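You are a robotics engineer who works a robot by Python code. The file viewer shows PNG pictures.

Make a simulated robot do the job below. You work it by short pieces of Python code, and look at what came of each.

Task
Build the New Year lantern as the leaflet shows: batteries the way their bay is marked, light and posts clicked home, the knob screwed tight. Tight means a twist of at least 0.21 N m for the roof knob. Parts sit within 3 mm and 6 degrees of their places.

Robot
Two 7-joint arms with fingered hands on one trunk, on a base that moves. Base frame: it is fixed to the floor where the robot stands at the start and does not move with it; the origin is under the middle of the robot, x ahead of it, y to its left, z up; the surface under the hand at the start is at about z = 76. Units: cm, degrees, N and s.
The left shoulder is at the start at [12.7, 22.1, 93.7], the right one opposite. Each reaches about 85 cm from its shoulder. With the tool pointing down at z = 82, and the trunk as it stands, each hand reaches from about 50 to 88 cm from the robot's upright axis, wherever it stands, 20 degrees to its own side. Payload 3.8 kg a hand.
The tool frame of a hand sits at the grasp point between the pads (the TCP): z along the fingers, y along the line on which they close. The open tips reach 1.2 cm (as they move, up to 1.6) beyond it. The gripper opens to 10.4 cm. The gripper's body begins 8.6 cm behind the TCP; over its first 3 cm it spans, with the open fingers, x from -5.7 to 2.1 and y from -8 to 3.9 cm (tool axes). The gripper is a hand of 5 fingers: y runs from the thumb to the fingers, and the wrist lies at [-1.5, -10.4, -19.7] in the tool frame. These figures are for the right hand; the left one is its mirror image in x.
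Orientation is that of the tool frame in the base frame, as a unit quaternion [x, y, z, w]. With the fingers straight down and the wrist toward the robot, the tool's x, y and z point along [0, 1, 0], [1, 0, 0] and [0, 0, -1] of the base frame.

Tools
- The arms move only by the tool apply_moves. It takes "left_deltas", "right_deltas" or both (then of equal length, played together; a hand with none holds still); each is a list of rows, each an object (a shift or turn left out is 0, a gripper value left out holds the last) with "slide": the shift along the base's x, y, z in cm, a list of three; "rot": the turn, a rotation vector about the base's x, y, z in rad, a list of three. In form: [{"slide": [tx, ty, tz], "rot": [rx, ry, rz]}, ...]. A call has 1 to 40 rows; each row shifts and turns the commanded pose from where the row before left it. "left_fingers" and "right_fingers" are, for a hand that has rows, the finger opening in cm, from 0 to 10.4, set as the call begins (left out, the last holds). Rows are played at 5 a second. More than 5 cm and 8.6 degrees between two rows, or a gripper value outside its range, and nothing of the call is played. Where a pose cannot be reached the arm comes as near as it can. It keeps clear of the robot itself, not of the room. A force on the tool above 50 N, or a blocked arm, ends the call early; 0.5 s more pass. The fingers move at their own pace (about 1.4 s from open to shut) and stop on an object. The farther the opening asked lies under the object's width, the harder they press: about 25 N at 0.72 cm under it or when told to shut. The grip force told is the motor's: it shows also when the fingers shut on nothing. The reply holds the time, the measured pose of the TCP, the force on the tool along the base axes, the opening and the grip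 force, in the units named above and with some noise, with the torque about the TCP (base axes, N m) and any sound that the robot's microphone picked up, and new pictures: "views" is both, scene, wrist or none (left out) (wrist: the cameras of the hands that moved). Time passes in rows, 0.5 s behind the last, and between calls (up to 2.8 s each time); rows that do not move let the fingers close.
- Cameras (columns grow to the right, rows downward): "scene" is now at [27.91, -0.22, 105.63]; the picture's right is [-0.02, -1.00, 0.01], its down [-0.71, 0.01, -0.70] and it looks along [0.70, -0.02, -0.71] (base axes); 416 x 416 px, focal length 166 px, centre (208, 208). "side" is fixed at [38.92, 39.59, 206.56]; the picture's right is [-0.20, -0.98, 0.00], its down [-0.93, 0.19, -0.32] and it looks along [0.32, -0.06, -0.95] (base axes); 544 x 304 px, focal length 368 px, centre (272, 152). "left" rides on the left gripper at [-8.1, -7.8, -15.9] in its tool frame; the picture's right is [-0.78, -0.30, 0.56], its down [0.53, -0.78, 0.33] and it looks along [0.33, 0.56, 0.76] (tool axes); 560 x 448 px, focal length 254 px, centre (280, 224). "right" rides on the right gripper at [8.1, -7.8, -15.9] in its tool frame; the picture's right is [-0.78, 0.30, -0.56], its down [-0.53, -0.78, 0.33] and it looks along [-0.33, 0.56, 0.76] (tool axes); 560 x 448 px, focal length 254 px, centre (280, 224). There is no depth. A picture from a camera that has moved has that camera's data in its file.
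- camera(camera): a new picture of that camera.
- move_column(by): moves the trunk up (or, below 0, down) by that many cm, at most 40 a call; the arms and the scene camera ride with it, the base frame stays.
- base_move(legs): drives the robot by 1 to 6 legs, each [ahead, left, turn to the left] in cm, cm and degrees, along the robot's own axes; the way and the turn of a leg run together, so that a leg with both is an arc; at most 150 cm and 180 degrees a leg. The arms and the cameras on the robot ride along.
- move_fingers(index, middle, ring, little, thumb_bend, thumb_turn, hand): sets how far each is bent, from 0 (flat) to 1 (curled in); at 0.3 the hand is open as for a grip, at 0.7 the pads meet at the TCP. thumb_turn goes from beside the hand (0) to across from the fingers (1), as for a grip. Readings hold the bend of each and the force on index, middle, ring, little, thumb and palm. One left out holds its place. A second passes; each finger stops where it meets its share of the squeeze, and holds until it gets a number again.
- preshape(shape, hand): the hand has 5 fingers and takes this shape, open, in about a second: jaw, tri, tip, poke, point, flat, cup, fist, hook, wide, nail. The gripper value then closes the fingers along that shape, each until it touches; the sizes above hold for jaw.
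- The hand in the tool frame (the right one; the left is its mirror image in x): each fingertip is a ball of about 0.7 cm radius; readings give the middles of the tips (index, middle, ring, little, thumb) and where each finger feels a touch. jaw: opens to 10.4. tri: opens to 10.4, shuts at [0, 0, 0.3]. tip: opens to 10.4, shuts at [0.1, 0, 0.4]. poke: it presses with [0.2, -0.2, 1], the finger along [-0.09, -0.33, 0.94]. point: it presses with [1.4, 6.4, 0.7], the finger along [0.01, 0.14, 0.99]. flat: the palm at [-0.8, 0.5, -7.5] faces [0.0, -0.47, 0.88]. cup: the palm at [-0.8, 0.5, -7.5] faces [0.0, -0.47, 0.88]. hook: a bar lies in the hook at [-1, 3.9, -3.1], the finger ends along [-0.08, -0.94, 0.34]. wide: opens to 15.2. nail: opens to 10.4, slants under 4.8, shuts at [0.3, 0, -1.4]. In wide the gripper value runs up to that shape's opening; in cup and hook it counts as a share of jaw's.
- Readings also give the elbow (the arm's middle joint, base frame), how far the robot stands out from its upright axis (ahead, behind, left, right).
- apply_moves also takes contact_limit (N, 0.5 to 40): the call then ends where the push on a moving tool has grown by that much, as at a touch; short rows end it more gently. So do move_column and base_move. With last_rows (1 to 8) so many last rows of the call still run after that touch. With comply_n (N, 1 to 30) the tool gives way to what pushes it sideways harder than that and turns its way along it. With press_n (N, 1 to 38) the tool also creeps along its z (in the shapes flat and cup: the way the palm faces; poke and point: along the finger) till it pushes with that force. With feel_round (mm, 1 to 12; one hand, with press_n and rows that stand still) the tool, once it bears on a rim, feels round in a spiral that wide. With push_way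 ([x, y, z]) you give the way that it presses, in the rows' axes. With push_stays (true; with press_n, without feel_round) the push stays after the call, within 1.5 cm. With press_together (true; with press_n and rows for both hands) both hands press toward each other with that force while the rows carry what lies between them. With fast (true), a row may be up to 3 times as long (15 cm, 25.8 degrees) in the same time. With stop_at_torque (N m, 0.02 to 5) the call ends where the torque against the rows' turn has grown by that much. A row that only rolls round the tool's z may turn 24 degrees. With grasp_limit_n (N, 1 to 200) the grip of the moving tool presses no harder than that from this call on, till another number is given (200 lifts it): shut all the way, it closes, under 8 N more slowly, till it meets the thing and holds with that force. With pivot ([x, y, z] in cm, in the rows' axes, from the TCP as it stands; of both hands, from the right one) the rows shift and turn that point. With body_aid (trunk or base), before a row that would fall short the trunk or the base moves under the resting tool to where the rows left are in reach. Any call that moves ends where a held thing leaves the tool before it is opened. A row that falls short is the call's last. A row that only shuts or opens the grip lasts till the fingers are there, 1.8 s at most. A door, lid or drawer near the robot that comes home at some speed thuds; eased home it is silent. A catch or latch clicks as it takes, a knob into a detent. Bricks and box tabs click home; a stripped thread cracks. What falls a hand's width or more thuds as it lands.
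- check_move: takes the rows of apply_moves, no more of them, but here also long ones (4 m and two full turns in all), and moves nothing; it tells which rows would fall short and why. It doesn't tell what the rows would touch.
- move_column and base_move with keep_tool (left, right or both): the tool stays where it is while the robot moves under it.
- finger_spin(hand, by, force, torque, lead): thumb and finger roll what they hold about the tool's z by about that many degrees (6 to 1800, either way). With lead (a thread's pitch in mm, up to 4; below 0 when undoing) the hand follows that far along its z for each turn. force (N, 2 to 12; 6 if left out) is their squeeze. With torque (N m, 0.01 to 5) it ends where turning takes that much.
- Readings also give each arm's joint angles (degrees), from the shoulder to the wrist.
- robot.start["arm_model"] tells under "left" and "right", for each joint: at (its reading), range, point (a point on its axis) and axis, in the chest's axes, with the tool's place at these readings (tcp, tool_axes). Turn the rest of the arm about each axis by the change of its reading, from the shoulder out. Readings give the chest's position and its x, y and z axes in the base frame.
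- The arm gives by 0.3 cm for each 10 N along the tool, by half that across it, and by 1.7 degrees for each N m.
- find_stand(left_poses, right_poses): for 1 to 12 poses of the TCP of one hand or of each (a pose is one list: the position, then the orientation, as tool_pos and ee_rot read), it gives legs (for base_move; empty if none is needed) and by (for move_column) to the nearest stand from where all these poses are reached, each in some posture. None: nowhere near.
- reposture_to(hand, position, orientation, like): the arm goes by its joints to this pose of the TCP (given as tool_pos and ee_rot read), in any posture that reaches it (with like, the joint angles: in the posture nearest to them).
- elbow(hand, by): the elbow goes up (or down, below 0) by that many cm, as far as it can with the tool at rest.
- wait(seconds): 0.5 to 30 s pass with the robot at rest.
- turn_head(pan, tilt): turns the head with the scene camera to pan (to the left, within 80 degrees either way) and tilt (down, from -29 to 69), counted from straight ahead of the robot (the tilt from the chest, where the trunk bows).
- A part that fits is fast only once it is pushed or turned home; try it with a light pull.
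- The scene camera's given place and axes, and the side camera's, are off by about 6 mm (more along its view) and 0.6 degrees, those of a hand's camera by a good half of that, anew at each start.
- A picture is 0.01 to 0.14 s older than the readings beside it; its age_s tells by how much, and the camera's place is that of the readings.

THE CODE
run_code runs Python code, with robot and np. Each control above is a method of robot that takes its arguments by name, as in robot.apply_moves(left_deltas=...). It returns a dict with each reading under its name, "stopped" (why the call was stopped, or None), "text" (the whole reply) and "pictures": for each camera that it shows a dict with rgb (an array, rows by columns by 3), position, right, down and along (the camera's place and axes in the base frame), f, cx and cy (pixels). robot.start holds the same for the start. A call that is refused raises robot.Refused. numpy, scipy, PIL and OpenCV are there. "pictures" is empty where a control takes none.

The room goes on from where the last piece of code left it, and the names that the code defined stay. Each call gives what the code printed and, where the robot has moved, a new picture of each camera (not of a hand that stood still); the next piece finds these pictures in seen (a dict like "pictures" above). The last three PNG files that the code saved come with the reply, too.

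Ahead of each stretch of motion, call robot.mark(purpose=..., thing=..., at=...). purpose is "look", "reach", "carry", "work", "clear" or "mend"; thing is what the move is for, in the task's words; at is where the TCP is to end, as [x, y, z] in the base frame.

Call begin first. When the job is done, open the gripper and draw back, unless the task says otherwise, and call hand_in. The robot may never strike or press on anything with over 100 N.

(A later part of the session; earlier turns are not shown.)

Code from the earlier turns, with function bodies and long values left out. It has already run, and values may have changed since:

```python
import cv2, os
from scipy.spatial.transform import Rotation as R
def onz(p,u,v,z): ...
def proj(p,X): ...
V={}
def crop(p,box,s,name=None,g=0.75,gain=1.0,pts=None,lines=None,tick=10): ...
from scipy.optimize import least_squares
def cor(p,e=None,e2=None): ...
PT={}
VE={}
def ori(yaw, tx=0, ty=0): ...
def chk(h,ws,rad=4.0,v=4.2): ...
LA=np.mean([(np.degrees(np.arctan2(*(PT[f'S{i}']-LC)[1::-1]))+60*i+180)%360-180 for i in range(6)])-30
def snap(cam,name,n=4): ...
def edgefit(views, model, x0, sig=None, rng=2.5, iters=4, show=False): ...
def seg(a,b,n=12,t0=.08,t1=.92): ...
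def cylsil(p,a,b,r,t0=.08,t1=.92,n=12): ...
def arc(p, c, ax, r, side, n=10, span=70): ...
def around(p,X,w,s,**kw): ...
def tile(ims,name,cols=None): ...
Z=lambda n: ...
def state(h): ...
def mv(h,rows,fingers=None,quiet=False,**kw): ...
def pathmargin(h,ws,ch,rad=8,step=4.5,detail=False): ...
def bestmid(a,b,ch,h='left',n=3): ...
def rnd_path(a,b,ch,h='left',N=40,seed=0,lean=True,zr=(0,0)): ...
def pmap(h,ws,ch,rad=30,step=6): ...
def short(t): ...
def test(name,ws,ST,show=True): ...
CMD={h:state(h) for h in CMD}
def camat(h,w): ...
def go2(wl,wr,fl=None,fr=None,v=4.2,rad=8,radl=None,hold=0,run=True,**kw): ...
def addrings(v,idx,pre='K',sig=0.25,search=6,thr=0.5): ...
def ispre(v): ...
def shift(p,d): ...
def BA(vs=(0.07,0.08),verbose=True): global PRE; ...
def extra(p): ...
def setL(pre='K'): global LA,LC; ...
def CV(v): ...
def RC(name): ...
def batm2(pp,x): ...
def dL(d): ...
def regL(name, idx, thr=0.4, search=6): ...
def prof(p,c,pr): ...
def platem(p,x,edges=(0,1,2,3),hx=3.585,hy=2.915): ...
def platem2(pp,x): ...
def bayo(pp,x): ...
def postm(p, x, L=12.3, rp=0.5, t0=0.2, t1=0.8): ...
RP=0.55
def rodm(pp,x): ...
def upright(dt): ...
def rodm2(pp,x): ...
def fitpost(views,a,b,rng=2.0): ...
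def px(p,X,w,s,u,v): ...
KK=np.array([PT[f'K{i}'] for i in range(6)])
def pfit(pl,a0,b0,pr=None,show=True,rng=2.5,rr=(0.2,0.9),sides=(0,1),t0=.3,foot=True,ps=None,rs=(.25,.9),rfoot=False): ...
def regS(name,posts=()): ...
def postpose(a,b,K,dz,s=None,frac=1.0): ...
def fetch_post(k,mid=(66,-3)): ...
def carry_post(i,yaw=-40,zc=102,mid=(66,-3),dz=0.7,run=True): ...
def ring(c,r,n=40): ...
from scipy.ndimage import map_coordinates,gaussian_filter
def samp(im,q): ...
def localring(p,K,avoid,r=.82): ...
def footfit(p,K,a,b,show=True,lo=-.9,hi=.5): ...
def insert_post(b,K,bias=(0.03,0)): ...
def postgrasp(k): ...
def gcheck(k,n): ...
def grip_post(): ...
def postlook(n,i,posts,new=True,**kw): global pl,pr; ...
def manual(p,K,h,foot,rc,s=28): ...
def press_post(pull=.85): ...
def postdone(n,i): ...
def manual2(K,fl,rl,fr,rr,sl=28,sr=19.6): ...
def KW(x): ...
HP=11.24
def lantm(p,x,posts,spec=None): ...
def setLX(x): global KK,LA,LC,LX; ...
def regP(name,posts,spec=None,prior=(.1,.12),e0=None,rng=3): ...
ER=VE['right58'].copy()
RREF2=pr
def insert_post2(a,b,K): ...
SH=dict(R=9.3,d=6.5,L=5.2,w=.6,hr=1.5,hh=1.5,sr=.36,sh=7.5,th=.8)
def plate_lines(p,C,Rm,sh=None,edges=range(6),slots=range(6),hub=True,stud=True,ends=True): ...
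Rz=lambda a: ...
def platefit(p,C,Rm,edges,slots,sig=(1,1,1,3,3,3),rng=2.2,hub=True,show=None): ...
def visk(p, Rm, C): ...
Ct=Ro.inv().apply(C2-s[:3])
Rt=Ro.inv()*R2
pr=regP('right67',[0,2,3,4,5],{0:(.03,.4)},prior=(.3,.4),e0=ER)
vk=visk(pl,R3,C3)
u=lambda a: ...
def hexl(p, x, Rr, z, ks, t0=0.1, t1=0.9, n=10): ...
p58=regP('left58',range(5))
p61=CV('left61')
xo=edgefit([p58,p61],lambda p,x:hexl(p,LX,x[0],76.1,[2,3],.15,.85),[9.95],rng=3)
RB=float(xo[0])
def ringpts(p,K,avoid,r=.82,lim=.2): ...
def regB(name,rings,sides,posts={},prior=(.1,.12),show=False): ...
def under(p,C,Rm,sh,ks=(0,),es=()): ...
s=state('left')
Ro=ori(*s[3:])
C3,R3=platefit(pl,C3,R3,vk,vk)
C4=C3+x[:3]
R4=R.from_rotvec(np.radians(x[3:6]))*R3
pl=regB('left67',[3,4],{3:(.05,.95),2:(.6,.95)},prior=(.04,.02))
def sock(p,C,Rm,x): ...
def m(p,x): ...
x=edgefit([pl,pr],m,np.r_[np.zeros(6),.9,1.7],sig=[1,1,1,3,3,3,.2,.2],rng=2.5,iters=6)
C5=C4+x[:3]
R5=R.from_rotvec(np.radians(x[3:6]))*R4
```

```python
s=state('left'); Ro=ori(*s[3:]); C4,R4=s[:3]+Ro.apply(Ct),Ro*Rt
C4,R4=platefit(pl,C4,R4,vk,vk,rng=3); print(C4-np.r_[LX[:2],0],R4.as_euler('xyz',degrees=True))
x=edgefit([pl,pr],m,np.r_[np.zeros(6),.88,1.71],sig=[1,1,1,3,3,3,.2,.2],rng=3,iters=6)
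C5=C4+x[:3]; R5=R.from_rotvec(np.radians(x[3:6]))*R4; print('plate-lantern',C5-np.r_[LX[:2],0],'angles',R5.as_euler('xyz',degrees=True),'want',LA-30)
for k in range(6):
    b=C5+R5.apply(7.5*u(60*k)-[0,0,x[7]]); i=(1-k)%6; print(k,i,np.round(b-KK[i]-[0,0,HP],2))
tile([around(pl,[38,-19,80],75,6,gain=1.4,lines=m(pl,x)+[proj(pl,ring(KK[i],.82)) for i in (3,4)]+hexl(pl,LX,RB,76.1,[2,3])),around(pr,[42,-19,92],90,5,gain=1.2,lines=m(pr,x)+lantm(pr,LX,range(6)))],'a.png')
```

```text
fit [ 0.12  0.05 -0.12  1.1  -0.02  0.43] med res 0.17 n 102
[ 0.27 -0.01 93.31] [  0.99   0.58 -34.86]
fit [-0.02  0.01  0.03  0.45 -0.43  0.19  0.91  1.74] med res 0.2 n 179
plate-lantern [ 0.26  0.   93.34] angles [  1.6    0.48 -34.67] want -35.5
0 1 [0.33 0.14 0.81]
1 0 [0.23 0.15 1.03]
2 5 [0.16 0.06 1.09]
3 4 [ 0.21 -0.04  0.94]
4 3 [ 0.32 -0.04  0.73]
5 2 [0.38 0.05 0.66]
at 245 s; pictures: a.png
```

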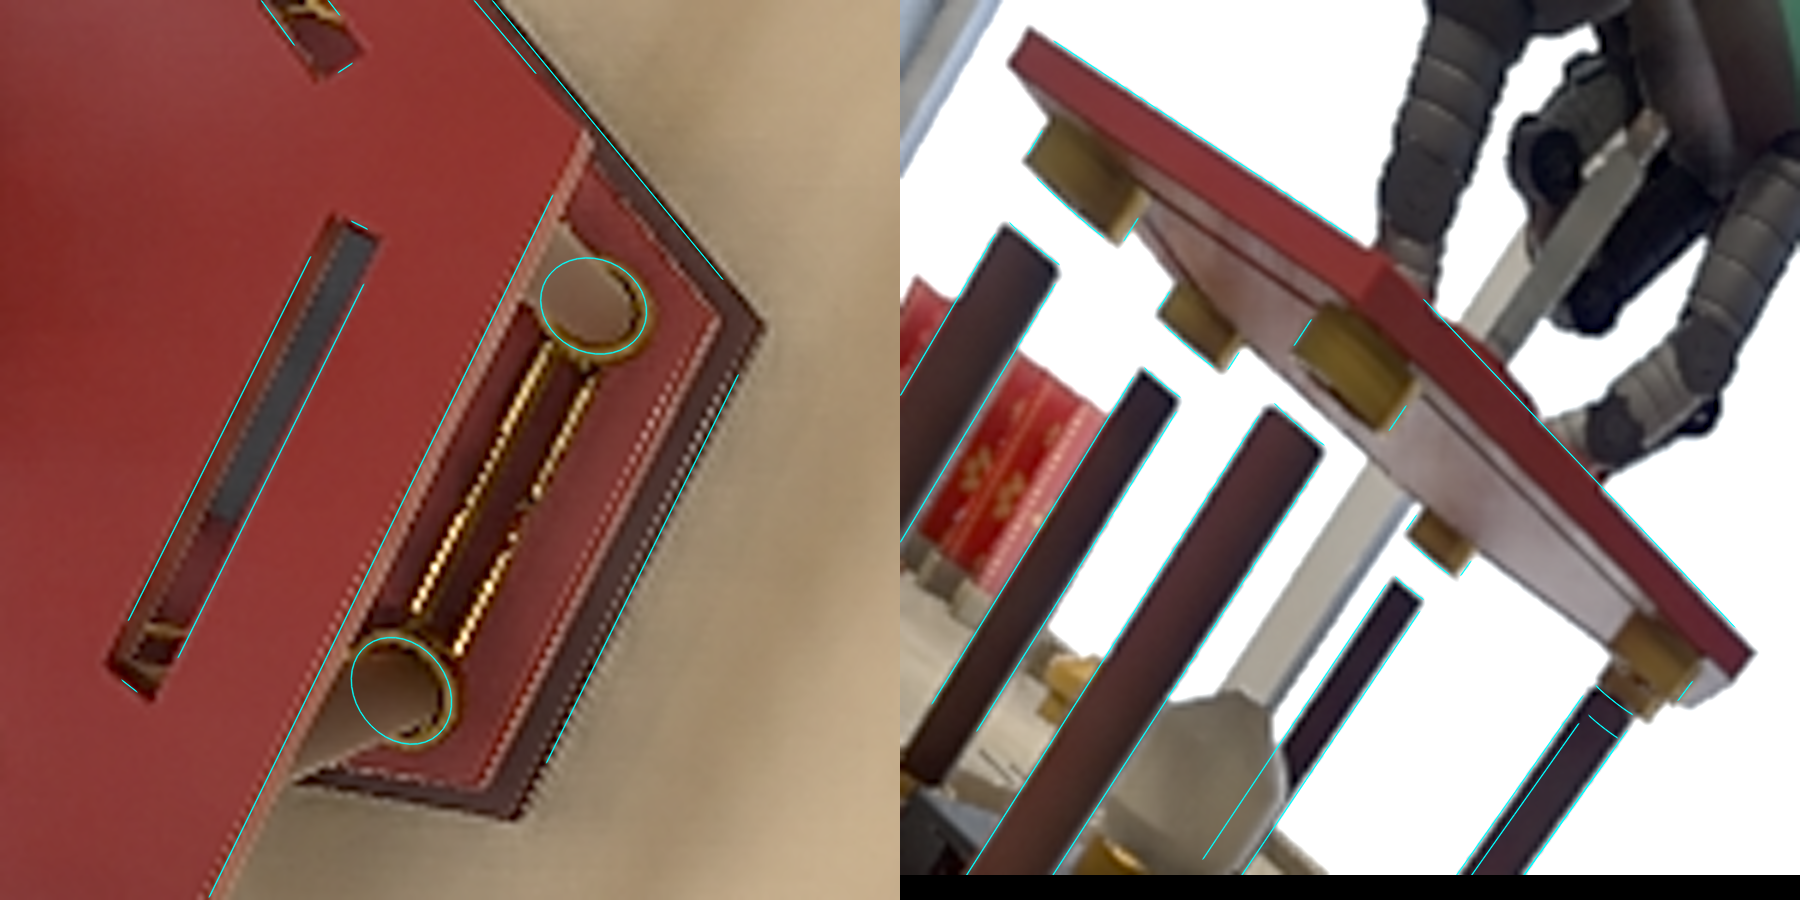

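```python
def corr_rows(C,Rm,Cw,Rw,f=(.45,.4,.15),fz=(.3,.4,.3),extra=np.zeros(3)):
    s=state('left'); Rr=Rw*Rm.inv(); rv=Rr.as_rotvec(); Cn=s[:3]+Rr.apply(C-s[:3]); d=Cw-Cn+extra
    print('rot',np.degrees(rv),'shift',d)
    return [{'slide':[float(d[0]*a),float(d[1]*a),float(d[2]*b)],'rot':[float(v) for v in rv*a]} for a,b in zip(f,fz)]
Cm=C5-[.04,.02,0]; err=state('left')-CMD['left']
rows=corr_rows(Cm,R5,np.r_[LX[:2],90.72+1.74+.3],Rz(LA-30),extra=np.r_[err[:2]*.5,0])
r=mv('left',rows+Z(2),contact_limit=3)
def platelook(n,C,Rm,socks=True,posts=(0,2,3,4,5)):
    global pl,pr
    snap('left',f'left{n}'); snap('right',f'right{n}'); pr=regP(f'right{n}',posts,{0:(.15,.4),2:(.15,.85),3:(.15,.85),4:(.15,.85),5:(.15,.85)},prior=(.3,.4),e0=ER)
    pl=regB(f'left{n}',[3,4],{3:(.05,.95),2:(.6,.95)},prior=(.04,.025))
    C,Rm=platefit(pl,C,Rm,vk,vk,rng=3.5)
    def m(p,x):
        C_=C+x[:3]; R_=R.from_rotvec(np.radians(x[3:6]))*Rm
        if p['cam']=='left': return plate_lines(p,C_,R_,None,vk,vk,stud=False)
        return plate_lines(p,C_,R_,None,[3,4],[],hub=False,stud=False)+sock(p,C_,R_,[.91,1.74])
    x=edgefit([pl,pr],m,np.zeros(6),sig=[1,1,1,3,3,3],rng=3,iters=6)
    C_=C+x[:3]; R_=R.from_rotvec(np.radians(x[3:6]))*Rm; print('plate-lantern',C_-np.r_[LX[:2],0],'angles',R_.as_euler('xyz',degrees=True),'want',LA-30)
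    for k in range(6):
        b=C_+R_.apply(7.5*u(60*k)-[0,0,1.74]); i=(1-k)%6; print(i,np.round(b-KK[i]-[0,0,HP],2),end=' ')
    tile([around(pl,[38,-19,80],75,6,gain=1.4,lines=m(pl,x)+[proj(pl,ring(KK[i],.82)) for i in (3,4)]+hexl(pl,LX,RB,76.1,[2,3])),around(pr,[42,-19,91],90,5,gain=1.2)],'a.png')
    return C_,R_
C6,R6=platelook(68,np.r_[LX[:2],92.76],Rz(LA-30))
```

```text
rot [-1.59  0.53 -0.83] shift [-0.13  0.02 -0.58]
left [ 43.72 -19.2   94.11 -40.98  -0.68  -1.76] F [0.1, -0.4, -2.1] mean [0.0, -0.23, -1.41] T [0.02, 0.02, 0.02] w 1.97 g 20.0 ff [9.7, 8.1, 0.0, 0.0, 18.0, 0.1] 
   q [109.6, 38.4, -89.7, 119.9, 60.3, -87.9, 87.8] elb [54.94, 17.13, 112.71] touch [[-0.75, 1.39, 0.39], [0.67, 1.27, 0.39], None, None, [0.04, -1.46, 0.34]]
t 246.8 stopped None 
fit [-0.19  0.52 -0.07  0.5   0.04  0.35] med res 0.14 n 169
left68 corr [ 0.48  0.12 -0.01 -0.   -1.14  0.  ] res 0.2
fit [-0.11  0.02 -0.07 -0.36 -0.4   0.25] med res 0.17 n 101
fit [-0.02  0.02  0.07  0.3   0.07  0.16] med res 0.2 n 155
plate-lantern [-0.13  0.03 92.76] angles [  0.14  -0.31 -35.1 ] want -35.5
1 [-0.09  0.08  0.34] 0 [-0.14  0.08  0.33] 5 [-0.17  0.04  0.29] 4 [-0.15 -0.01  0.26] 3 [-0.1  -0.02  0.26] 2 [-0.07  0.03  0.3 ]
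at 247 s; pictures: scene, left, side, a.png
```

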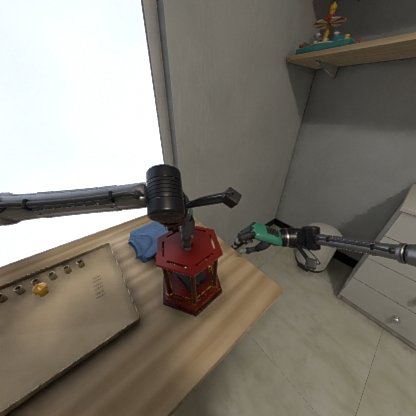

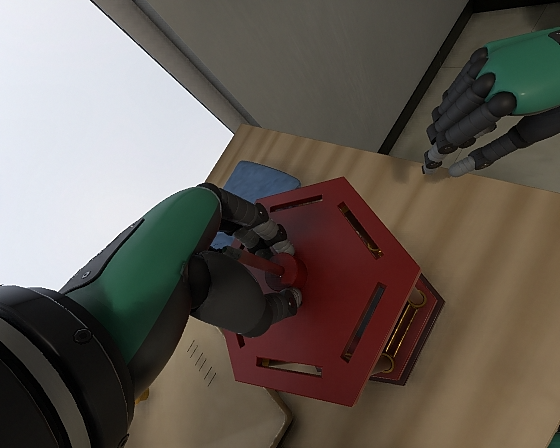

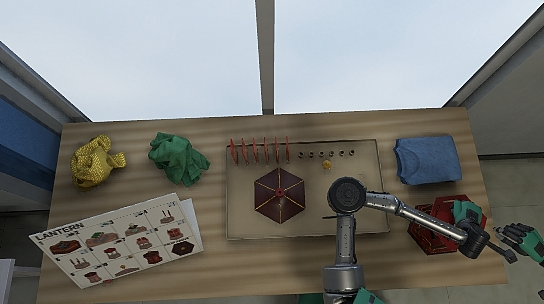

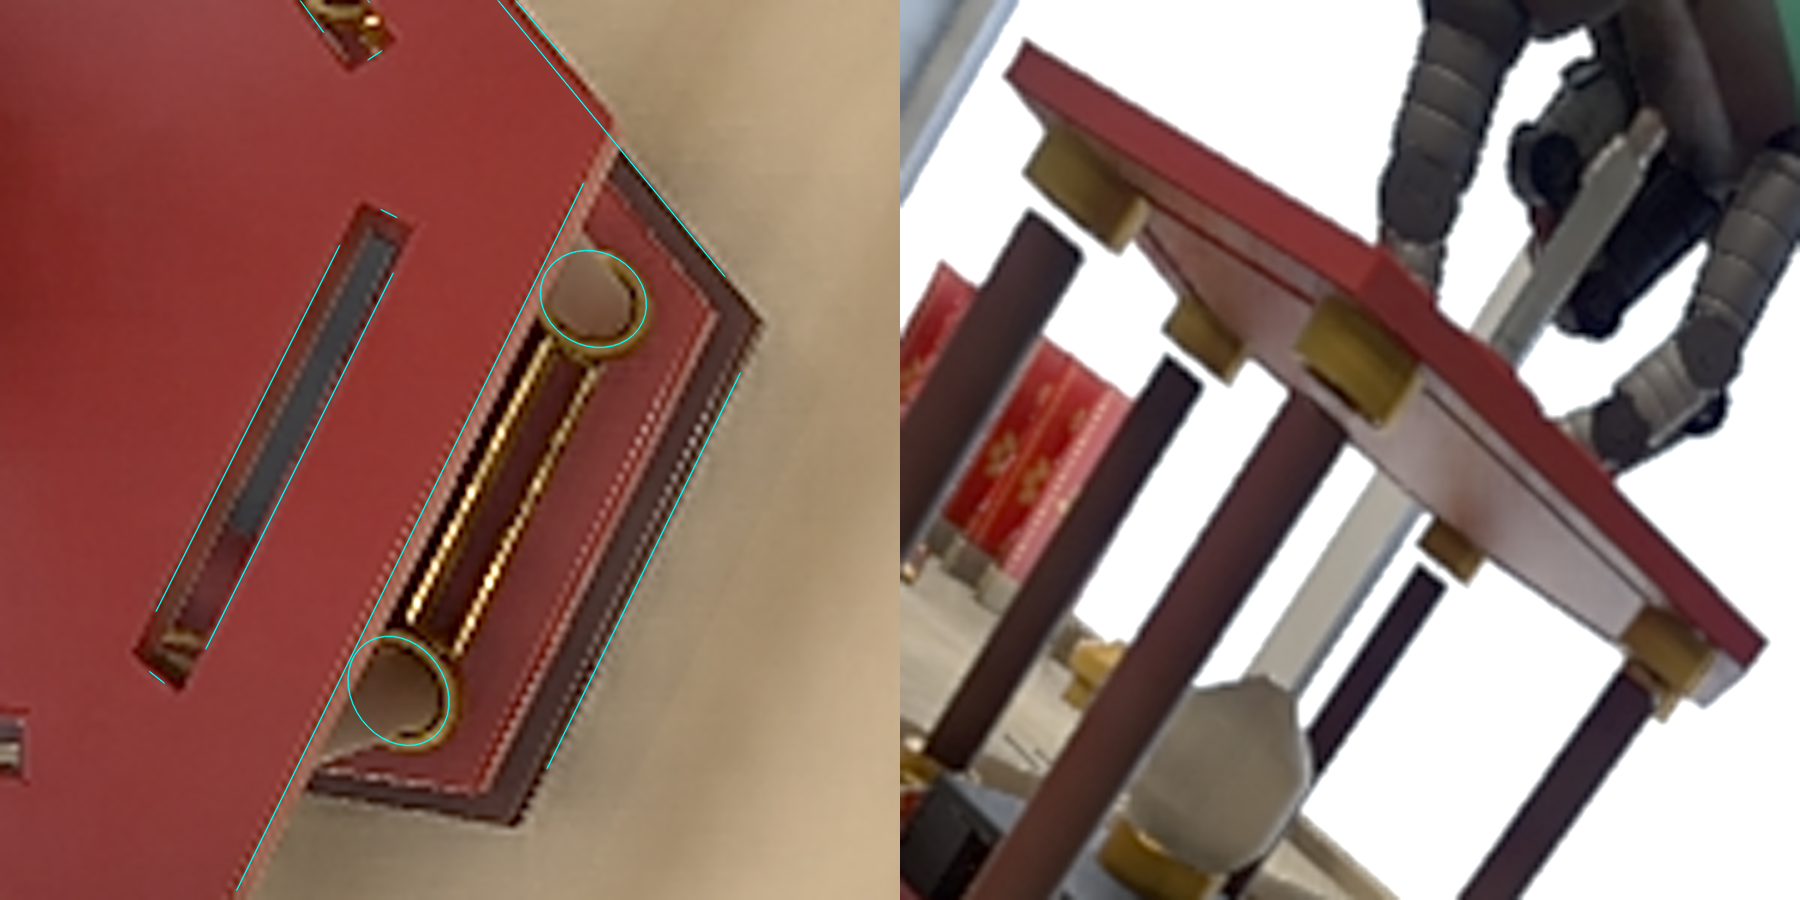

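```python
def railm(p,x,k,zs=79.0,ds=(6.2,6.8)):
    n=u(x[2]-60*k); t=u(x[2]-60*k+90); c=np.r_[x[:2],zs]
    return [seg(c+n*d-t*2.5,c+n*d+t*2.5,12,0,1) for d in ds]
def ridge(p,X,rng=2.5):
    im=p['f32']; Y=gaussian_filter((im[...,0]+im[...,1])/2-im[...,2]*.5,.4); Q=proj(p,X); t_=Q[-1]-Q[0]; n=np.array([-t_[1],t_[0]])/np.linalg.norm(t_)
    t=np.arange(-rng,rng+.01,.05); pf=samp(Y,Q[:,None]+t[None,:,None]*n).mean(0); return t[pf.argmax()],n
for nm,p in (('58',p58),('61',p61),('62',CV('left62')),('67',cor(V['left67'])),('68',cor(V['left68']))):
    out=[]
    for X in railm(p,LX,3):
        d,n=ridge(p,X); q=proj(p,X[6])+d*n; out.append(((onz(p,q[0],q[1],79.0)-np.r_[LX[:2],0])@u(LX[2]-180)).round(2))
    o=[]
    for k,tt in ((3,(.1,.9)),(2,(.72,.95)),(4,(.03,.25))):
        xo=edgefit([p],lambda p,x:hexl(p,LX,x[0],76.1,[k],*tt),[9.9],rng=2.5); o.append((xo[0]*.866).round(2))
    print(nm,'rails',out,'outer',o)
for n in ('left67','left68'):
    p=cor(V[n]); C,Rm=platefit(p,np.r_[LX[0]+(.2 if n=='left67' else 0),LX[1],93.3 if n=='left67' else 92.75],Rz(LA-29.5),vk,vk,rng=3.5); print(n,C-np.r_[LX[:2],0],Rm.as_euler('xyz',degrees=True))
```

```text
fit [9.89] med res 0.22 n 10
fit [10.21] med res nan n 10
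fit [9.87] med res 0.3 n 10
58 rails [np.float64(6.06), np.float64(6.89)] outer [np.float64(8.57), np.float64(8.84), np.float64(8.55)]
fit [9.84] med res 0.06 n 6
fit [10.15] med res 0.08 n 10
fit [9.95] med res 0.2 n 10
61 rails [np.float64(6.06), np.float64(6.9)] outer [np.float64(8.53), np.float64(8.79), np.float64(8.62)]
fit [9.99] med res 0.14 n 10
fit [9.85] med res 0.08 n 8
fit [9.94] med res 0.15 n 10
62 rails [np.float64(6.08), np.float64(6.92)] outer [np.float64(8.65), np.float64(8.53), np.float64(8.6)]
fit [10.04] med res 0.2 n 10
fit [10.09] med res 0.01 n 10
fit [10.08] med res 0.1 n 10
67 rails [np.float64(6.17), np.float64(7.02)] outer [np.float64(8.69), np.float64(8.73), np.float64(8.73)]
fit [10.09] med res 0.2 n 10
fit [10.19] med res 0.02 n 10
fit [10.04] med res 0.15 n 10
68 rails [np.float64(6.2), np.float64(7.02)] outer [np.float64(8.74), np.float64(8.82), np.float64(8.7)]
fit [-0.01 -0.04 -0.02  1.12 -0.1   0.11] med res 0.15 n 102
left67 [ 0.19 -0.04 93.28] [  0.98   0.56 -34.89]
fit [-0.03 -0.06  0.03 -0.63  0.64 -0.65] med res 0.17 n 102
left68 [-0.03 -0.06 92.78] [ -0.88   0.16 -35.65]
at 247 s; pictures: none, as the robot has not moved
```

```python
def shifted(p,d): q=dict(p); q['position']=p['position']+np.array(d,float); return q
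pl=shifted(cor(V['left68']),[.10,0,0]); 
pr=regP('right68',(0,2,3,4,5),{0:(.08,.4),2:(.15,.85),3:(.15,.85),4:(.05,.85),5:(.05,.85)},prior=(.3,.4),e0=ER)
C,Rm=np.r_[LX[:2],92.76],Rz(LA-30)
def m(p,x):
    C_=C+x[:3]; R_=R.from_rotvec(np.radians(x[3:6]))*Rm
    if p['cam']=='left': return plate_lines(p,C_,R_,None,vk,vk,stud=False)
    return plate_lines(p,C_,R_,None,[3,4],[],hub=False,stud=False)+sock(p,C_,R_,[.91,1.74])
x=edgefit([pl,pr],m,np.zeros(6),sig=[1,1,1,3,3,3],rng=3,iters=6)
xr=edgefit([pr],m,x,sig=[.1,.1,1,3,3,3],rng=3,iters=6)
C6=C+x[:3]; R6=R.from_rotvec(np.radians(x[3:6]))*Rm
tile([around(pr,KK[i]+[0,0,11.5],24,12,gain=1.3,lines=m(pr,x)+lantm(pr,LX,range(6))) for i in (4,5,3,0,2)],'a.png',3)
```

```text
fit [-0.19  0.52 -0.06  0.49  0.04  0.37] med res 0.14 n 172
fit [ 0.07 -0.04  0.03 -0.19 -0.14  0.1 ] med res 0.21 n 174
fit [ 0.08  0.01  0.02 -0.04 -0.08  0.05] med res 0.1 n 76
at 247 s; pictures: a.png
```

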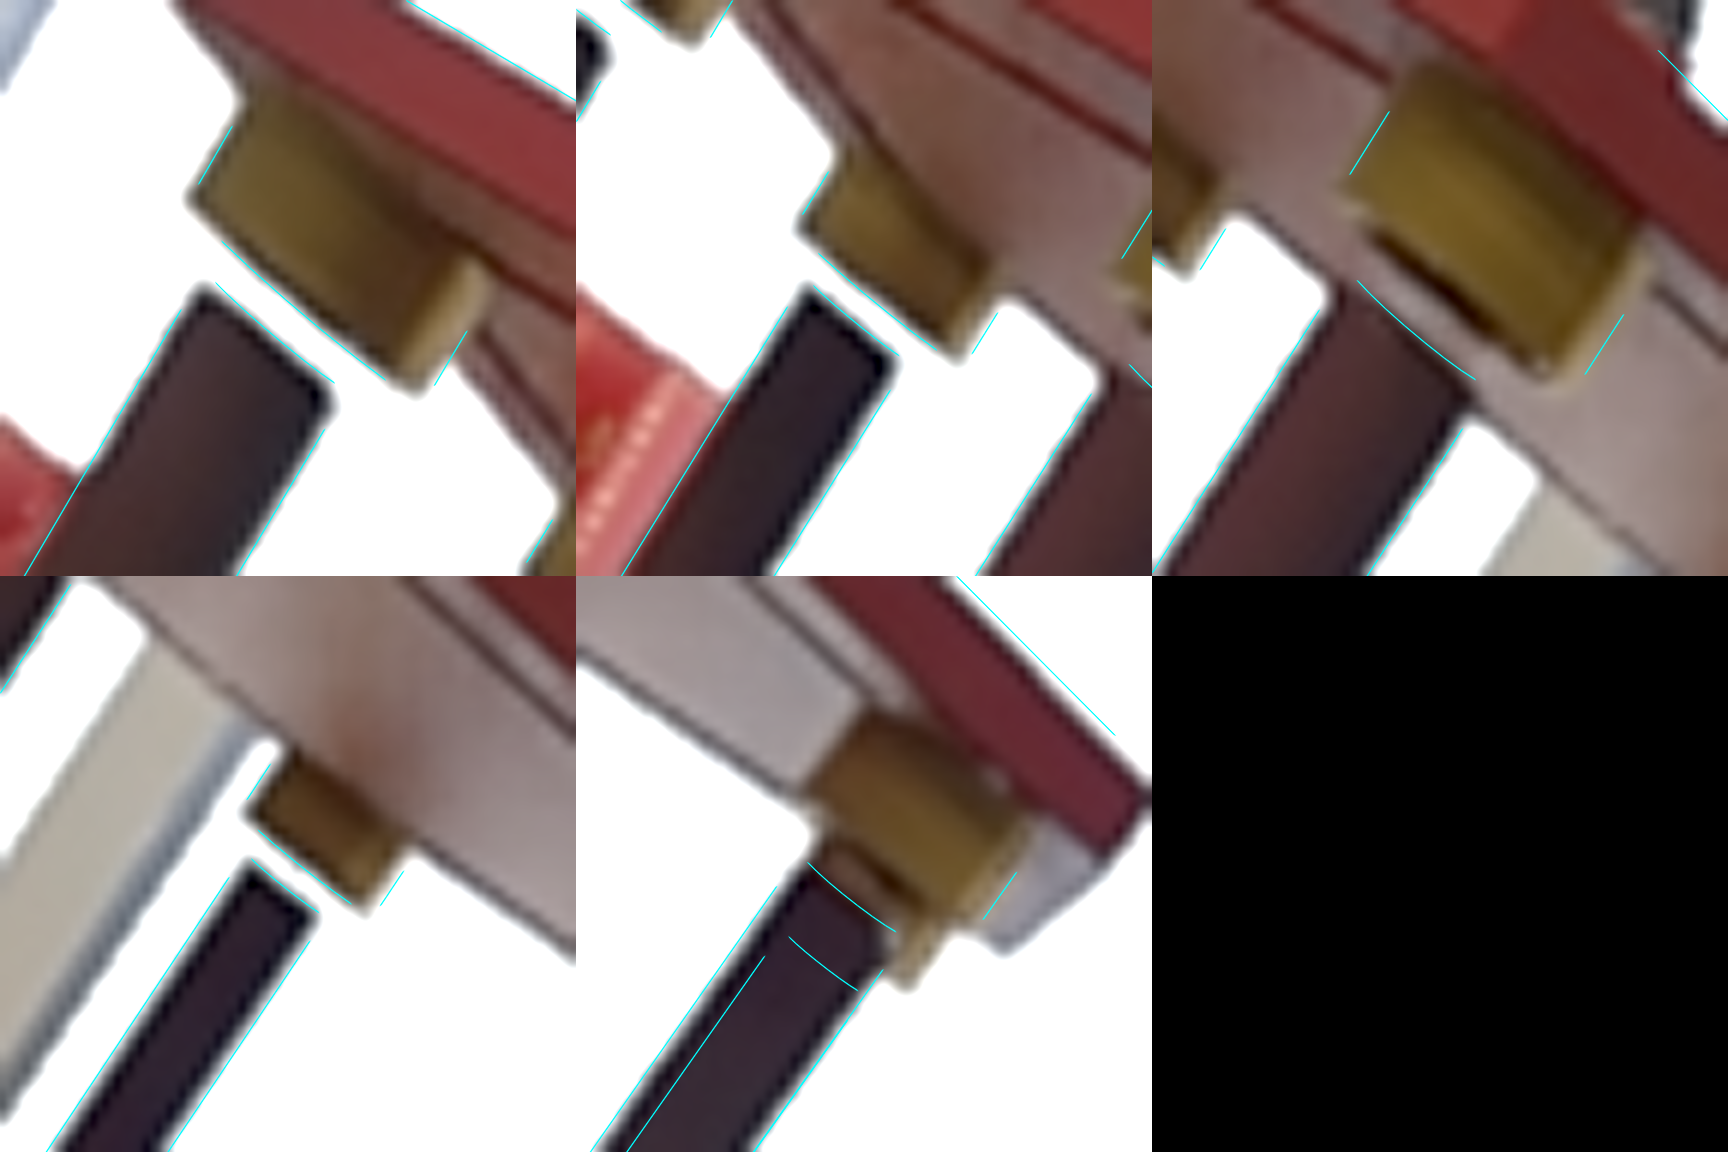

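```python
r=mv('left',[[-.07,.02,-.1],[0,0,-.15],[0,0,-.2],[0,0,-.25],[0,0,-.25],[0,0,-.25],[0,0,-.2],[0,0,-.2],[0,0,0],[0,0,0]],contact_limit=4)
snap('right','right69'); pl=snap('left','left69'); pr=regP('right69',(0,2,3,4,5),{0:(.15,.4),2:(.2,.85),3:(.2,.85),4:(.2,.85),5:(.2,.85)},prior=(.3,.4),e0=ER)
around(pr,[42,-19,90],90,6,gain=1.2,name='a.png');
```

```text
left [ 43.61 -19.14  93.01 -40.87  -0.67  -1.69] F [0.1, -0.4, -0.5] mean None T [0.01, 0.0, 0.02] w 1.93 g 20.0 ff [11.0, 8.8, 0.1, 0.1, 18.7, 0.0] 
   q [108.3, 38.3, -90.5, 120.3, 58.5, -87.4, 88.7] elb [55.13, 17.31, 111.74] touch [[-0.67, 1.43, 0.32], [0.76, 1.31, 0.53], None, None, [-0.01, -1.41, 0.31]]
t 249.2 stopped stopped in row 9 (left hand): the force on the tool changed by as much as was asked; the commanded pose now lies on the row's line, as far along as the tool got 
fit [-0.37  0.78 -0.04  0.66  0.15  0.48] med res 0.19 n 168
a.png origin 120 10 scale 6
at 249 s; pictures: scene, left, side, a.png
```

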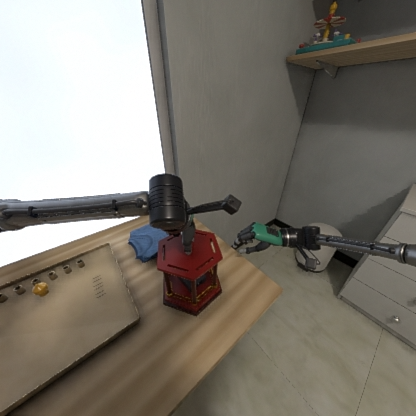

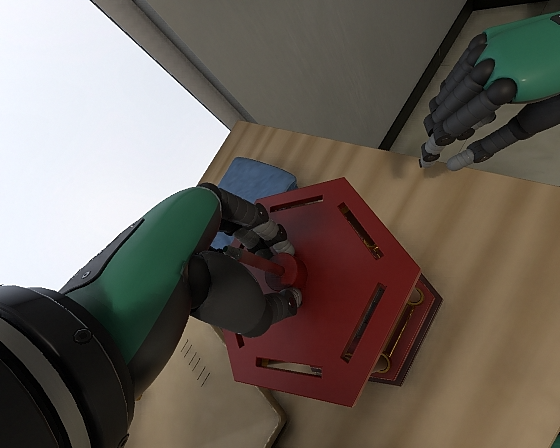

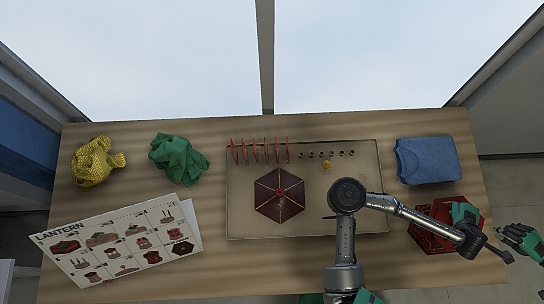

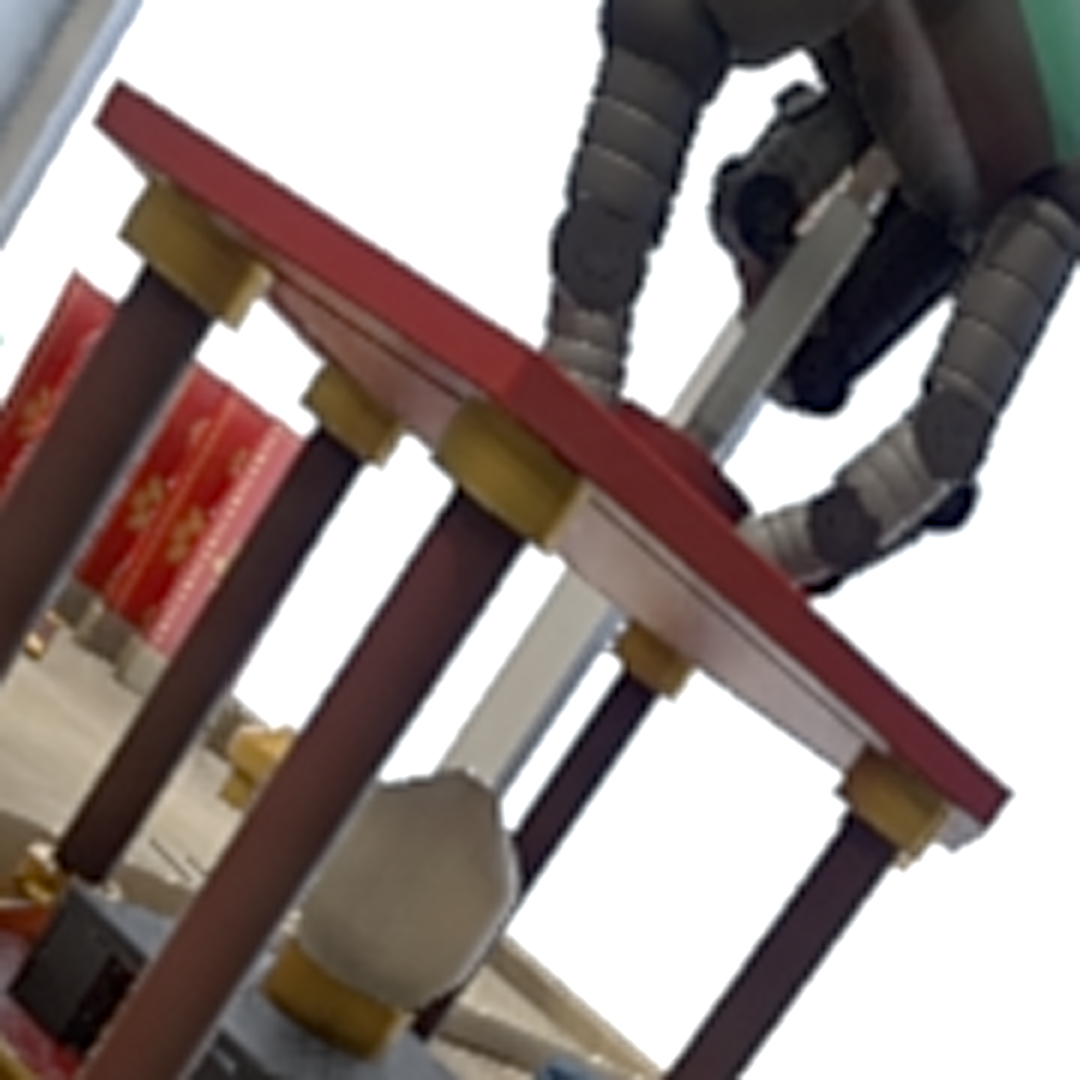

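```python
robot.mark(purpose='work',thing='top plate',at=[43.65,-19.2,92.8])
r=mv('left',Z(9),press_n=14,push_way=[0,0,-1]); print(r.get('heard'), r['text'][-300:])
snap('right','right70'); pl=snap('left','left70'); pr=regP('right70',(0,2,3,4,5),{0:(.15,.4),2:(.2,.85),3:(.2,.85),4:(.2,.85),5:(.2,.85)},prior=(.3,.4),e0=ER)
def lantm2(p,x,posts,spec):
    Kw=KW(x); L=[]
    for i in posts: L+=cylsil(p,Kw[i]+[0,0,HP],Kw[i],RP,*spec.get(i,(.2,.85)),14)
    return L
def regR(name,posts=(0,2,3,4,5),spec={0:(.15,.4)},prior=(.05,.06)):
    # parked right camera: shift in the picture and roll only, from the reference pose
    def pp(x):
        q=cor(RREF2,np.array([0,0,0,x[0],x[1],x[2]])); q['f32']=V[name]['f32']; q['rgb']=V[name]['rgb']; return q
    m=lambda p,x:lantm2(pp(x),LX,posts,spec)+hexl(pp(x),LX,10.0,ZT,[2,3],.1,.9)
    x=edgefit([pp([0,0,0])],m,np.zeros(3),sig=[.3,.3,.1],rng=2.5); return pp(x)
ZT=float(edgefit([RREF2],lambda p,x:hexl(p,LX,10.0,x[0],[2,3]),[76.1],rng=2.5)[0])
for n in ('right69','right70'):
    pr=regR(n); C,Rm=np.r_[LX[:2],91.55],Rz(LA-30)
    xr=edgefit([pr],m,np.zeros(6),sig=[.05,.05,1,3,3,.3],rng=3,iters=6); print(n,C+xr[:3])
around(pr,[42,-19,86],150,3.4,gain=1.2,name='a.png',lines=m(pr,xr)+lantm2(pr,LX,range(6),{})+hexl(pr,LX,10.0,ZT,[2,3]));
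```

```text
left [ 43.51 -19.16  92.94 -40.85  -0.76  -1.96] F [1.1, 1.2, 12.4] mean [1.38, 0.74, 11.58] T [0.09, 0.19, -0.03] w 1.99 g 19.6 ff [11.5, 9.9, 0.0, 0.0, 28.7, 0.0] 
   q [107.9, 38.4, -90.3, 120.3, 58.1, -87.3, 88.7] elb [55.13, 16.99, 111.68] touch [[-0.64, 1.45, 0.49], [0.74, 1.34, 0.46], None, None, [-0.04, -1.68, 0.64]]
t 251.3 stopped None 
None [230.0, -100.0]
trunk travel left (down, up): [-17.6, 28.1]
robot x, y, heading: [5.95, 13.82, -46.5]
stands out: [63.3, 36.4, 43.3, 48.9]
chest position: [7.78, 11.51, 109.93]
chest axes: [[0.6756, -0.7084, -0.2044], [0.7237, 0.6901, -0.0001], [0.1411, -0.1479, 0.9789]]
head pan, tilt: [-1.3, 20.7]
fit [-0.18  0.75 -0.13  0.76  0.22  0.31] med res 0.17 n 169
fit [75.94] med res 0.19 n 20
fit [-0.02 -0.01 -0.01] med res 0.2 n 156
fit [-0.1   0.02 -0.06  0.13 -0.23 -0.06] med res 0.1 n 75
right69 [ 43.59 -19.27  91.49]
fit [ 0.09 -0.06 -0.04] med res 0.2 n 159
fit [-0.11  0.01 -0.07  0.18 -0.26  0.06] med res 0.09 n 75
right70 [ 43.58 -19.28  91.48]
a.png origin 38 0 scale 3.4
at 251 s; pictures: scene, side, a.png
```

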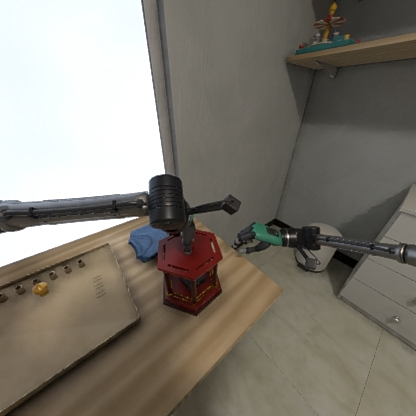

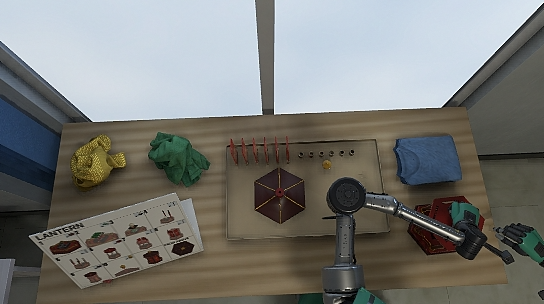

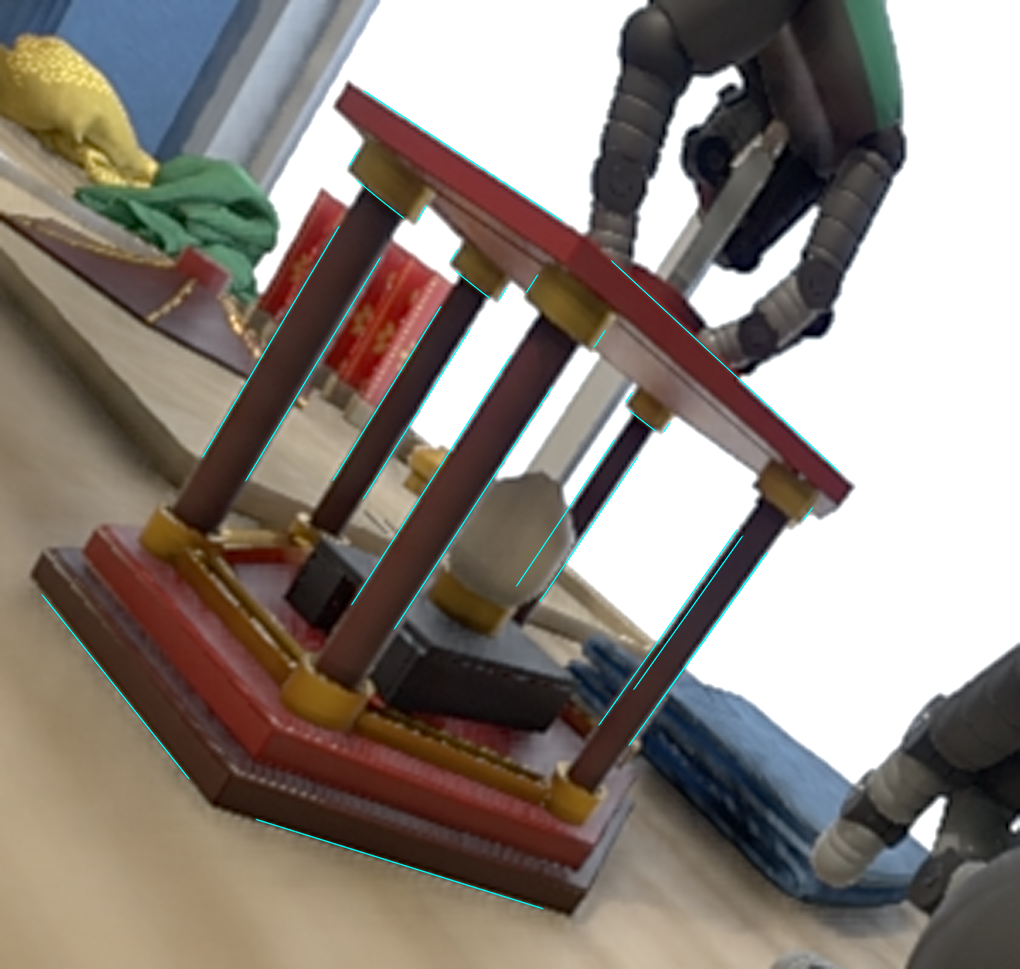

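```python
def planeview(p,s,xoff=0,yr=(-9,9),zr=(-14,3),k=45):
    Ro=ori(*s[3:]); yy,zz=np.meshgrid(np.arange(yr[0],yr[1],1/k),np.arange(zr[0],zr[1],1/k))
    X=Ro.apply(np.stack([xoff+0*yy,yy,zz],-1).reshape(-1,3))+s[:3]; q=proj(p,X).reshape(*yy.shape,2).astype(np.float32)
    im=cv2.remap(p['f32'].astype(np.float32),q[...,0]-.5,q[...,1]-.5,cv2.INTER_CUBIC); im=np.ascontiguousarray((255*np.clip(im*1.2/255,0,1)**.7).astype(np.uint8))
    for y in (-6.5,6.5): cv2.rectangle(im,(int((y-.4-yr[0])*k),int((-6.4-zr[0])*k)),(int((y+.4-yr[0])*k),int((1.2-zr[0])*k)),(0,200,255),1)
    return im
tile([planeview(RC('right49'),V['right49']['st']['left']),planeview(CV('right61'),V['right61']['st']['left'])],'a.png')
print({k:np.round(v,2) for k,v in PT.items() if k[0]=='N'})
```

```text
right shift [1.31 0.68]
{'N1f': array([85.66, 44.72, 90.81]), 'N1n': array([80.95, 45.79, 90.55]), 'N2f': array([85.04, 41.01, 90.83]), 'N3f': array([84.54, 37.27, 90.81]), 'N4f': array([84.03, 33.55, 90.76]), 'N5f': array([83.45, 29.79, 90.7 ]), 'N6f': array([82.9 , 26.  , 90.73]), 'N6n': array([78.18, 27.  , 90.63])}
at 251 s; pictures: a.png
```

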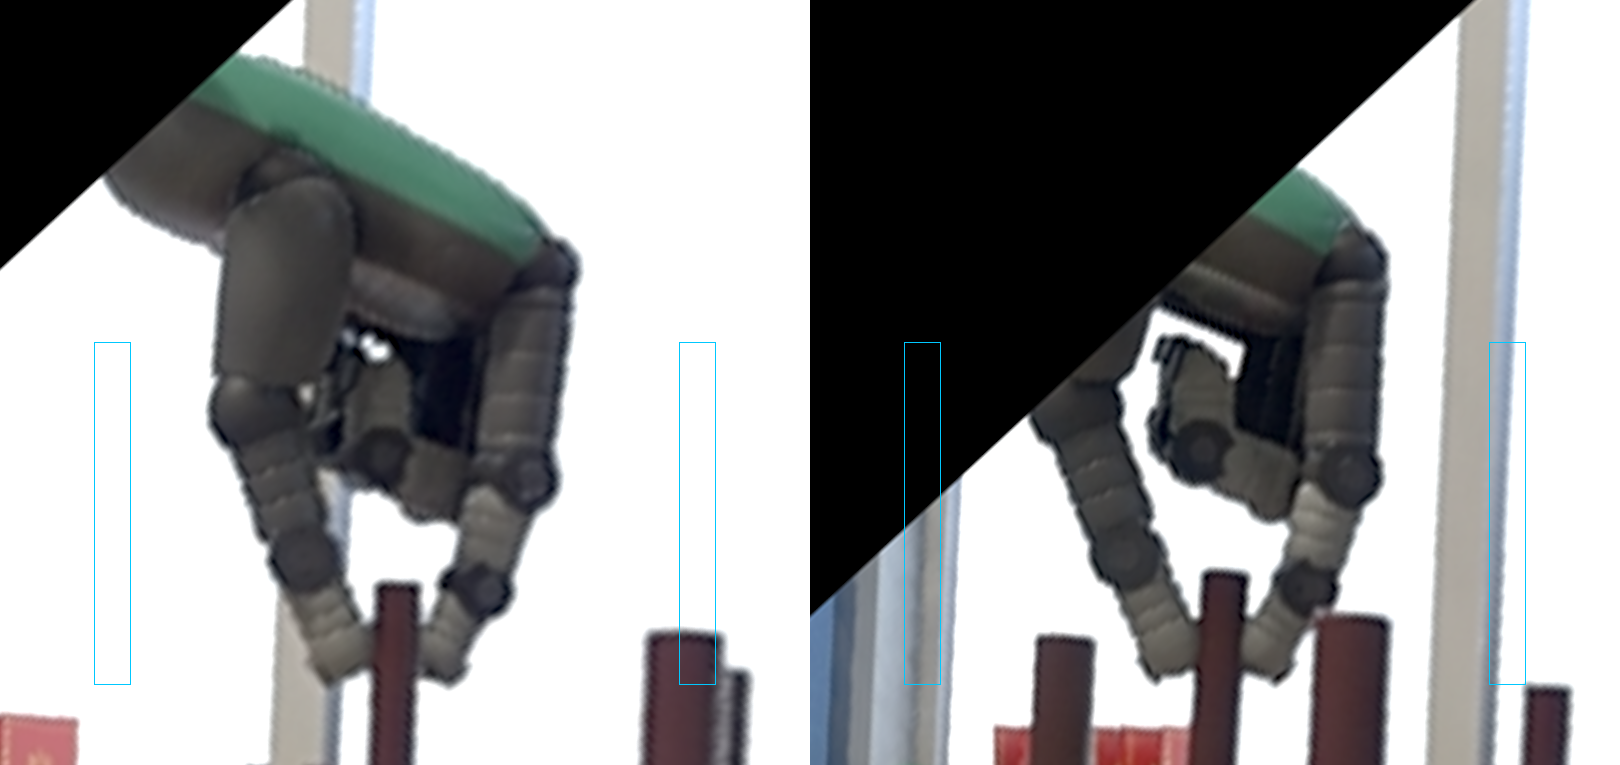

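```python
NC={k:np.array([83.3,45.15])+(k-1)/5*(np.array([80.55,26.45])-[83.3,45.15]) for k in range(1,7)}
def slot(j): # side j lies between post j and j+1
    a=LX[2]-60*j; return np.r_[LX[:2],0]+6.495*u(a),a
c=state('left'); up=c+[0,0,10,0,0,0]
def dry(k,j,yp,yl,via):
    N=NC[k]; S,a=slot(j)
    print('panel',k,'side',j,'pick',yp,'place',round(yl,1),end=': ')
    chk('left',[up,(68,0,102,(c[3]+yp)/2,0,0),(N[0],N[1],97,yp,0,0),(N[0],N[1],90,yp,0,0),(N[0],N[1],106.5,yp,0,0)]+via+[(S[0],S[1],107,yl,0,0),(S[0],S[1],92.5,yl,0,0)],rad=[3,10,3,.5,3]+[10]*len(via)+[1])
dry(6,0,78,-5.5,[(72,5,107,25,0,0)])
dry(6,0,-102,-185.5,[(70,0,107,-140,0,0)])
dry(6,0,-102,-5.5,[(70,0,107,-50,0,0)])
dry(5,1,-102,-65.5,[(68,-5,107,-80,0,0),(56,-26,107,-65.5,0,0)])
dry(5,1,78,-65.5,[(74,5,107,-10,0,0),(56,-26,107,-65.5,0,0)])
dry(4,5,-102,-125.5,[(68,8,107,-110,0,0)])
dry(4,5,78,-125.5,[(68,10,107,-60,0,0)])
dry(4,5,78,54.5,[(70,5,107,60,0,0)])
dry(3,4,-102,-65.5,[(62,8,107,-80,0,0)])
dry(3,4,78,-65.5,[(70,10,107,-25,0,0)])
dry(2,3,78,-5.5,[(72,8,107,15,0,0),(45,-6,107,-5.5,0,0)])
dry(2,3,78,-185.5,[(68,12,107,-60,0,0),(40,-6,107,-160,0,0)])
dry(1,2,78,-125.5,[(70,10,107,-50,0,0),(56,-28,107,-110,0,0)])
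```

```text
panel 6 side 0 pick 78 place -5.5: 40 rows: every row is in reach 
panel 6 side 0 pick -102 place -185.5: 39 rows: every row is in reach 
panel 6 side 0 pick -102 place -5.5: 39 rows: every row is in reach 
panel 5 side 1 pick -102 place -65.5: 40 rows: every row is in reach 
panel 5 side 1 pick 78 place -65.5: 40 rows: every row is in reach 
panel 4 side 5 pick -102 place -125.5: 40 rows: left hand would fall short: row 22 (row 22: the arm is stretched; short by 4.2 cm and 0.0 degrees; another posture of the arm reaches the last pose; with body_aid the robot looks for a place from which the rows are in reach) [  81.65   33.93  101.98 -102.      0.      0.  ]
panel 4 side 5 pick 78 place -125.5: 40 rows: left hand would fall short: row 18, 19, 20, 21 (row 18: joint 1, 3, 6 at its end (1 is at the shoulder); short by 2.9 cm and 4.0 degrees; another posture of the arm reaches the last pose; with body_aid the robot looks for a place from which the rows are in reach) [ 81.08  32.93 106.52  72.25   0.     0.  ]
panel 4 side 5 pick 78 place 54.5: 40 rows: left hand would fall short: row 23, 24, 25, 26, 27, 29, 31, 32, 33, 34 (row 23: joint 1, 3, 6 at its end (1 is at the shoulder); short by 1.1 cm and 0.0 degrees; another posture of the arm reaches the last pose; with body_aid the robot looks for a place from which the rows are in reach) [ 81.36  33.2  105.78  77.55   0.     0.  ]
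panel 3 side 4 pick -102 place -65.5: 40 rows: left hand would fall short: row 18, 21, 22 (row 18: the arm is stretched; short by 4.1 cm and 2.0 degrees; another posture of the arm reaches the last pose; with body_aid the robot looks for a place from which the rows are in reach) [  82.18   37.63   94.64 -101.97    0.      0.  ]
panel 3 side 4 pick 78 place -65.5: 40 rows: left hand would fall short: row 20, 21, 22, 23, 24 (row 20: joint 1, 6 at its end (1 is at the shoulder); short by 3.3 cm and 3.0 degrees; another posture of the arm reaches the last pose; with body_aid the robot looks for a place from which the rows are in reach) [ 81.73  36.6  106.45  74.02   0.     0.  ]
panel 2 side 3 pick 78 place -5.5: 40 rows: left hand would fall short: row 22, 23, 24, 25, 26, 27 (row 22: joint 1, 6 at its end (1 is at the shoulder); short by 2.3 cm and 3.0 degrees; another posture of the arm reaches the last pose; with body_aid the robot looks for a place from which the rows are in reach) [ 81.69  38.12 106.55  71.8    0.     0.  ]
panel 2 side 3 pick 78 place -185.5: 40 rows: left hand would fall short: row 17, 18 (row 17: joint 1, 6 at its end (1 is at the shoulder); short by 2.1 cm and 8.0 degrees; another posture of the arm reaches the last pose; with body_aid the robot looks for a place from which the rows are in reach) [ 81.26  38.43 106.55  64.04   0.     0.  ]
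panel 1 side 2 pick 78 place -125.5: 40 rows: every row is in reach
at 251 s; pictures: scene, side
```

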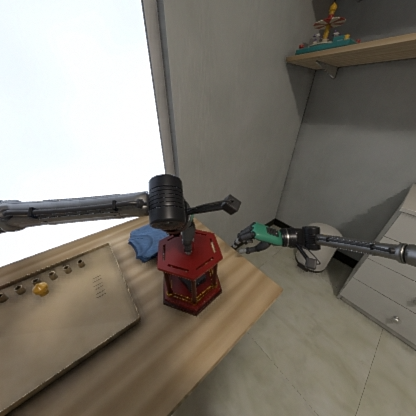

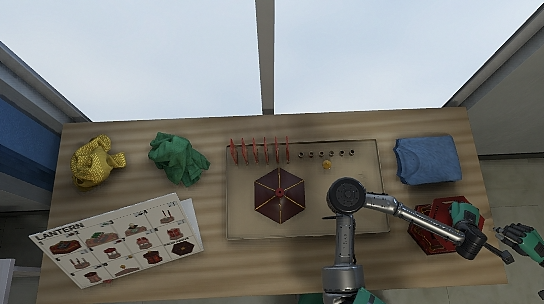

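```python
PS=dict(W=4.9,T=.32,H=14.3)
def pcorn(C,Rm,ps=None):
    ps=ps or PS  # C: middle of the top edge; local x along the width, y the normal, z up
    return {(i,j,k):C+Rm.apply([i*ps['W']/2,j*ps['T']/2,-k*ps['H']]) for i in (-1,1) for j in (-1,1) for k in (0,1)}
def pwire(p,C,Rm,ps=None):
    c=pcorn(C,Rm,ps); return [proj(p,np.array([c[a],c[b]])) for a in c for b in c if a<b and sum(x!=y for x,y in zip(a,b))==1]
ims=[]
for n in ('left41','left42'):
    p=cor(V[n]); L=[]
    for k in (6,5): L+=pwire(p,np.r_[NC[k],90.7],Rz(-12))
    ims.append(crop(p,(140,320,340,448),4.5,gain=1.3)); ims.append(crop(p,(140,320,340,448),4.5,gain=1.3,lines=L))
tile(ims,'a.png',2)
print([n for n in V])
```

```text
['side0', 'scene0', 'right0', 'left0', 'right1', 'left1', 'scene1', 'right2', 'right3', 'right4', 'scene4', 'left4', 'right5', 'scene5', 'right6', 'scene6', 'side6', 'right7', 'scene7', 'right8', 'scene8', 'right9', 'scene9', 'right10', 'scene10', 'right11', 'scene11', 'right12', 'right13', 'left13', 'right14', 'right15', 'scene15', 'right16', 'scene16', 'right17', 'scene17', 'right18', 'scene18', 'right19', 'left19', 'scene19', 'right20', 'left20', 'scene20', 'left21', 'right21', 'left22', 'left23', 'right23', 'left24', 'right24', 'left25', 'right25', 'side25', 'left26', 'right26', 'left27', 'left28', 'left29', 'right29', 'left30', 'right30', 'right31', 'left32', 'right32', 'left33', 'left34', 'right34', 'left35', 'right35', 'scene35', 'left36', 'right36', 'left37', 'right37', 'left38', 'right38', 'left39', 'right39', 'scene39', 'left40', 'right40', 'scene40', 'left41', 'left42', 'left43', 'right43', 'scene43', 'left44', 'right44', 'scene44', 'left45', 'right45', 'scene45', 'left46', 'right46', 'scene46', 'left47', 'right47', 'left48', 'left49', 'right49', 'scene49', 'left50',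 'right50', 'left51', 'left52', 'right52', 'left53', 'right53', 'left54', 'right54', 'left55', 'left56', 'right56', 'left57', 'right57', 'left58', 'right58', 'scene58', 'left59', 'left60', 'left61', 'right61', 'left62', 'right62', 'left63', 'right63', 'left64', 'scene64', 'right64', 'left65', 'left66', 'left67', 'right67', 'scene67', 'left68', 'right68', 'right69', 'left69', 'right70', 'left70']
at 251 s; pictures: a.png
```

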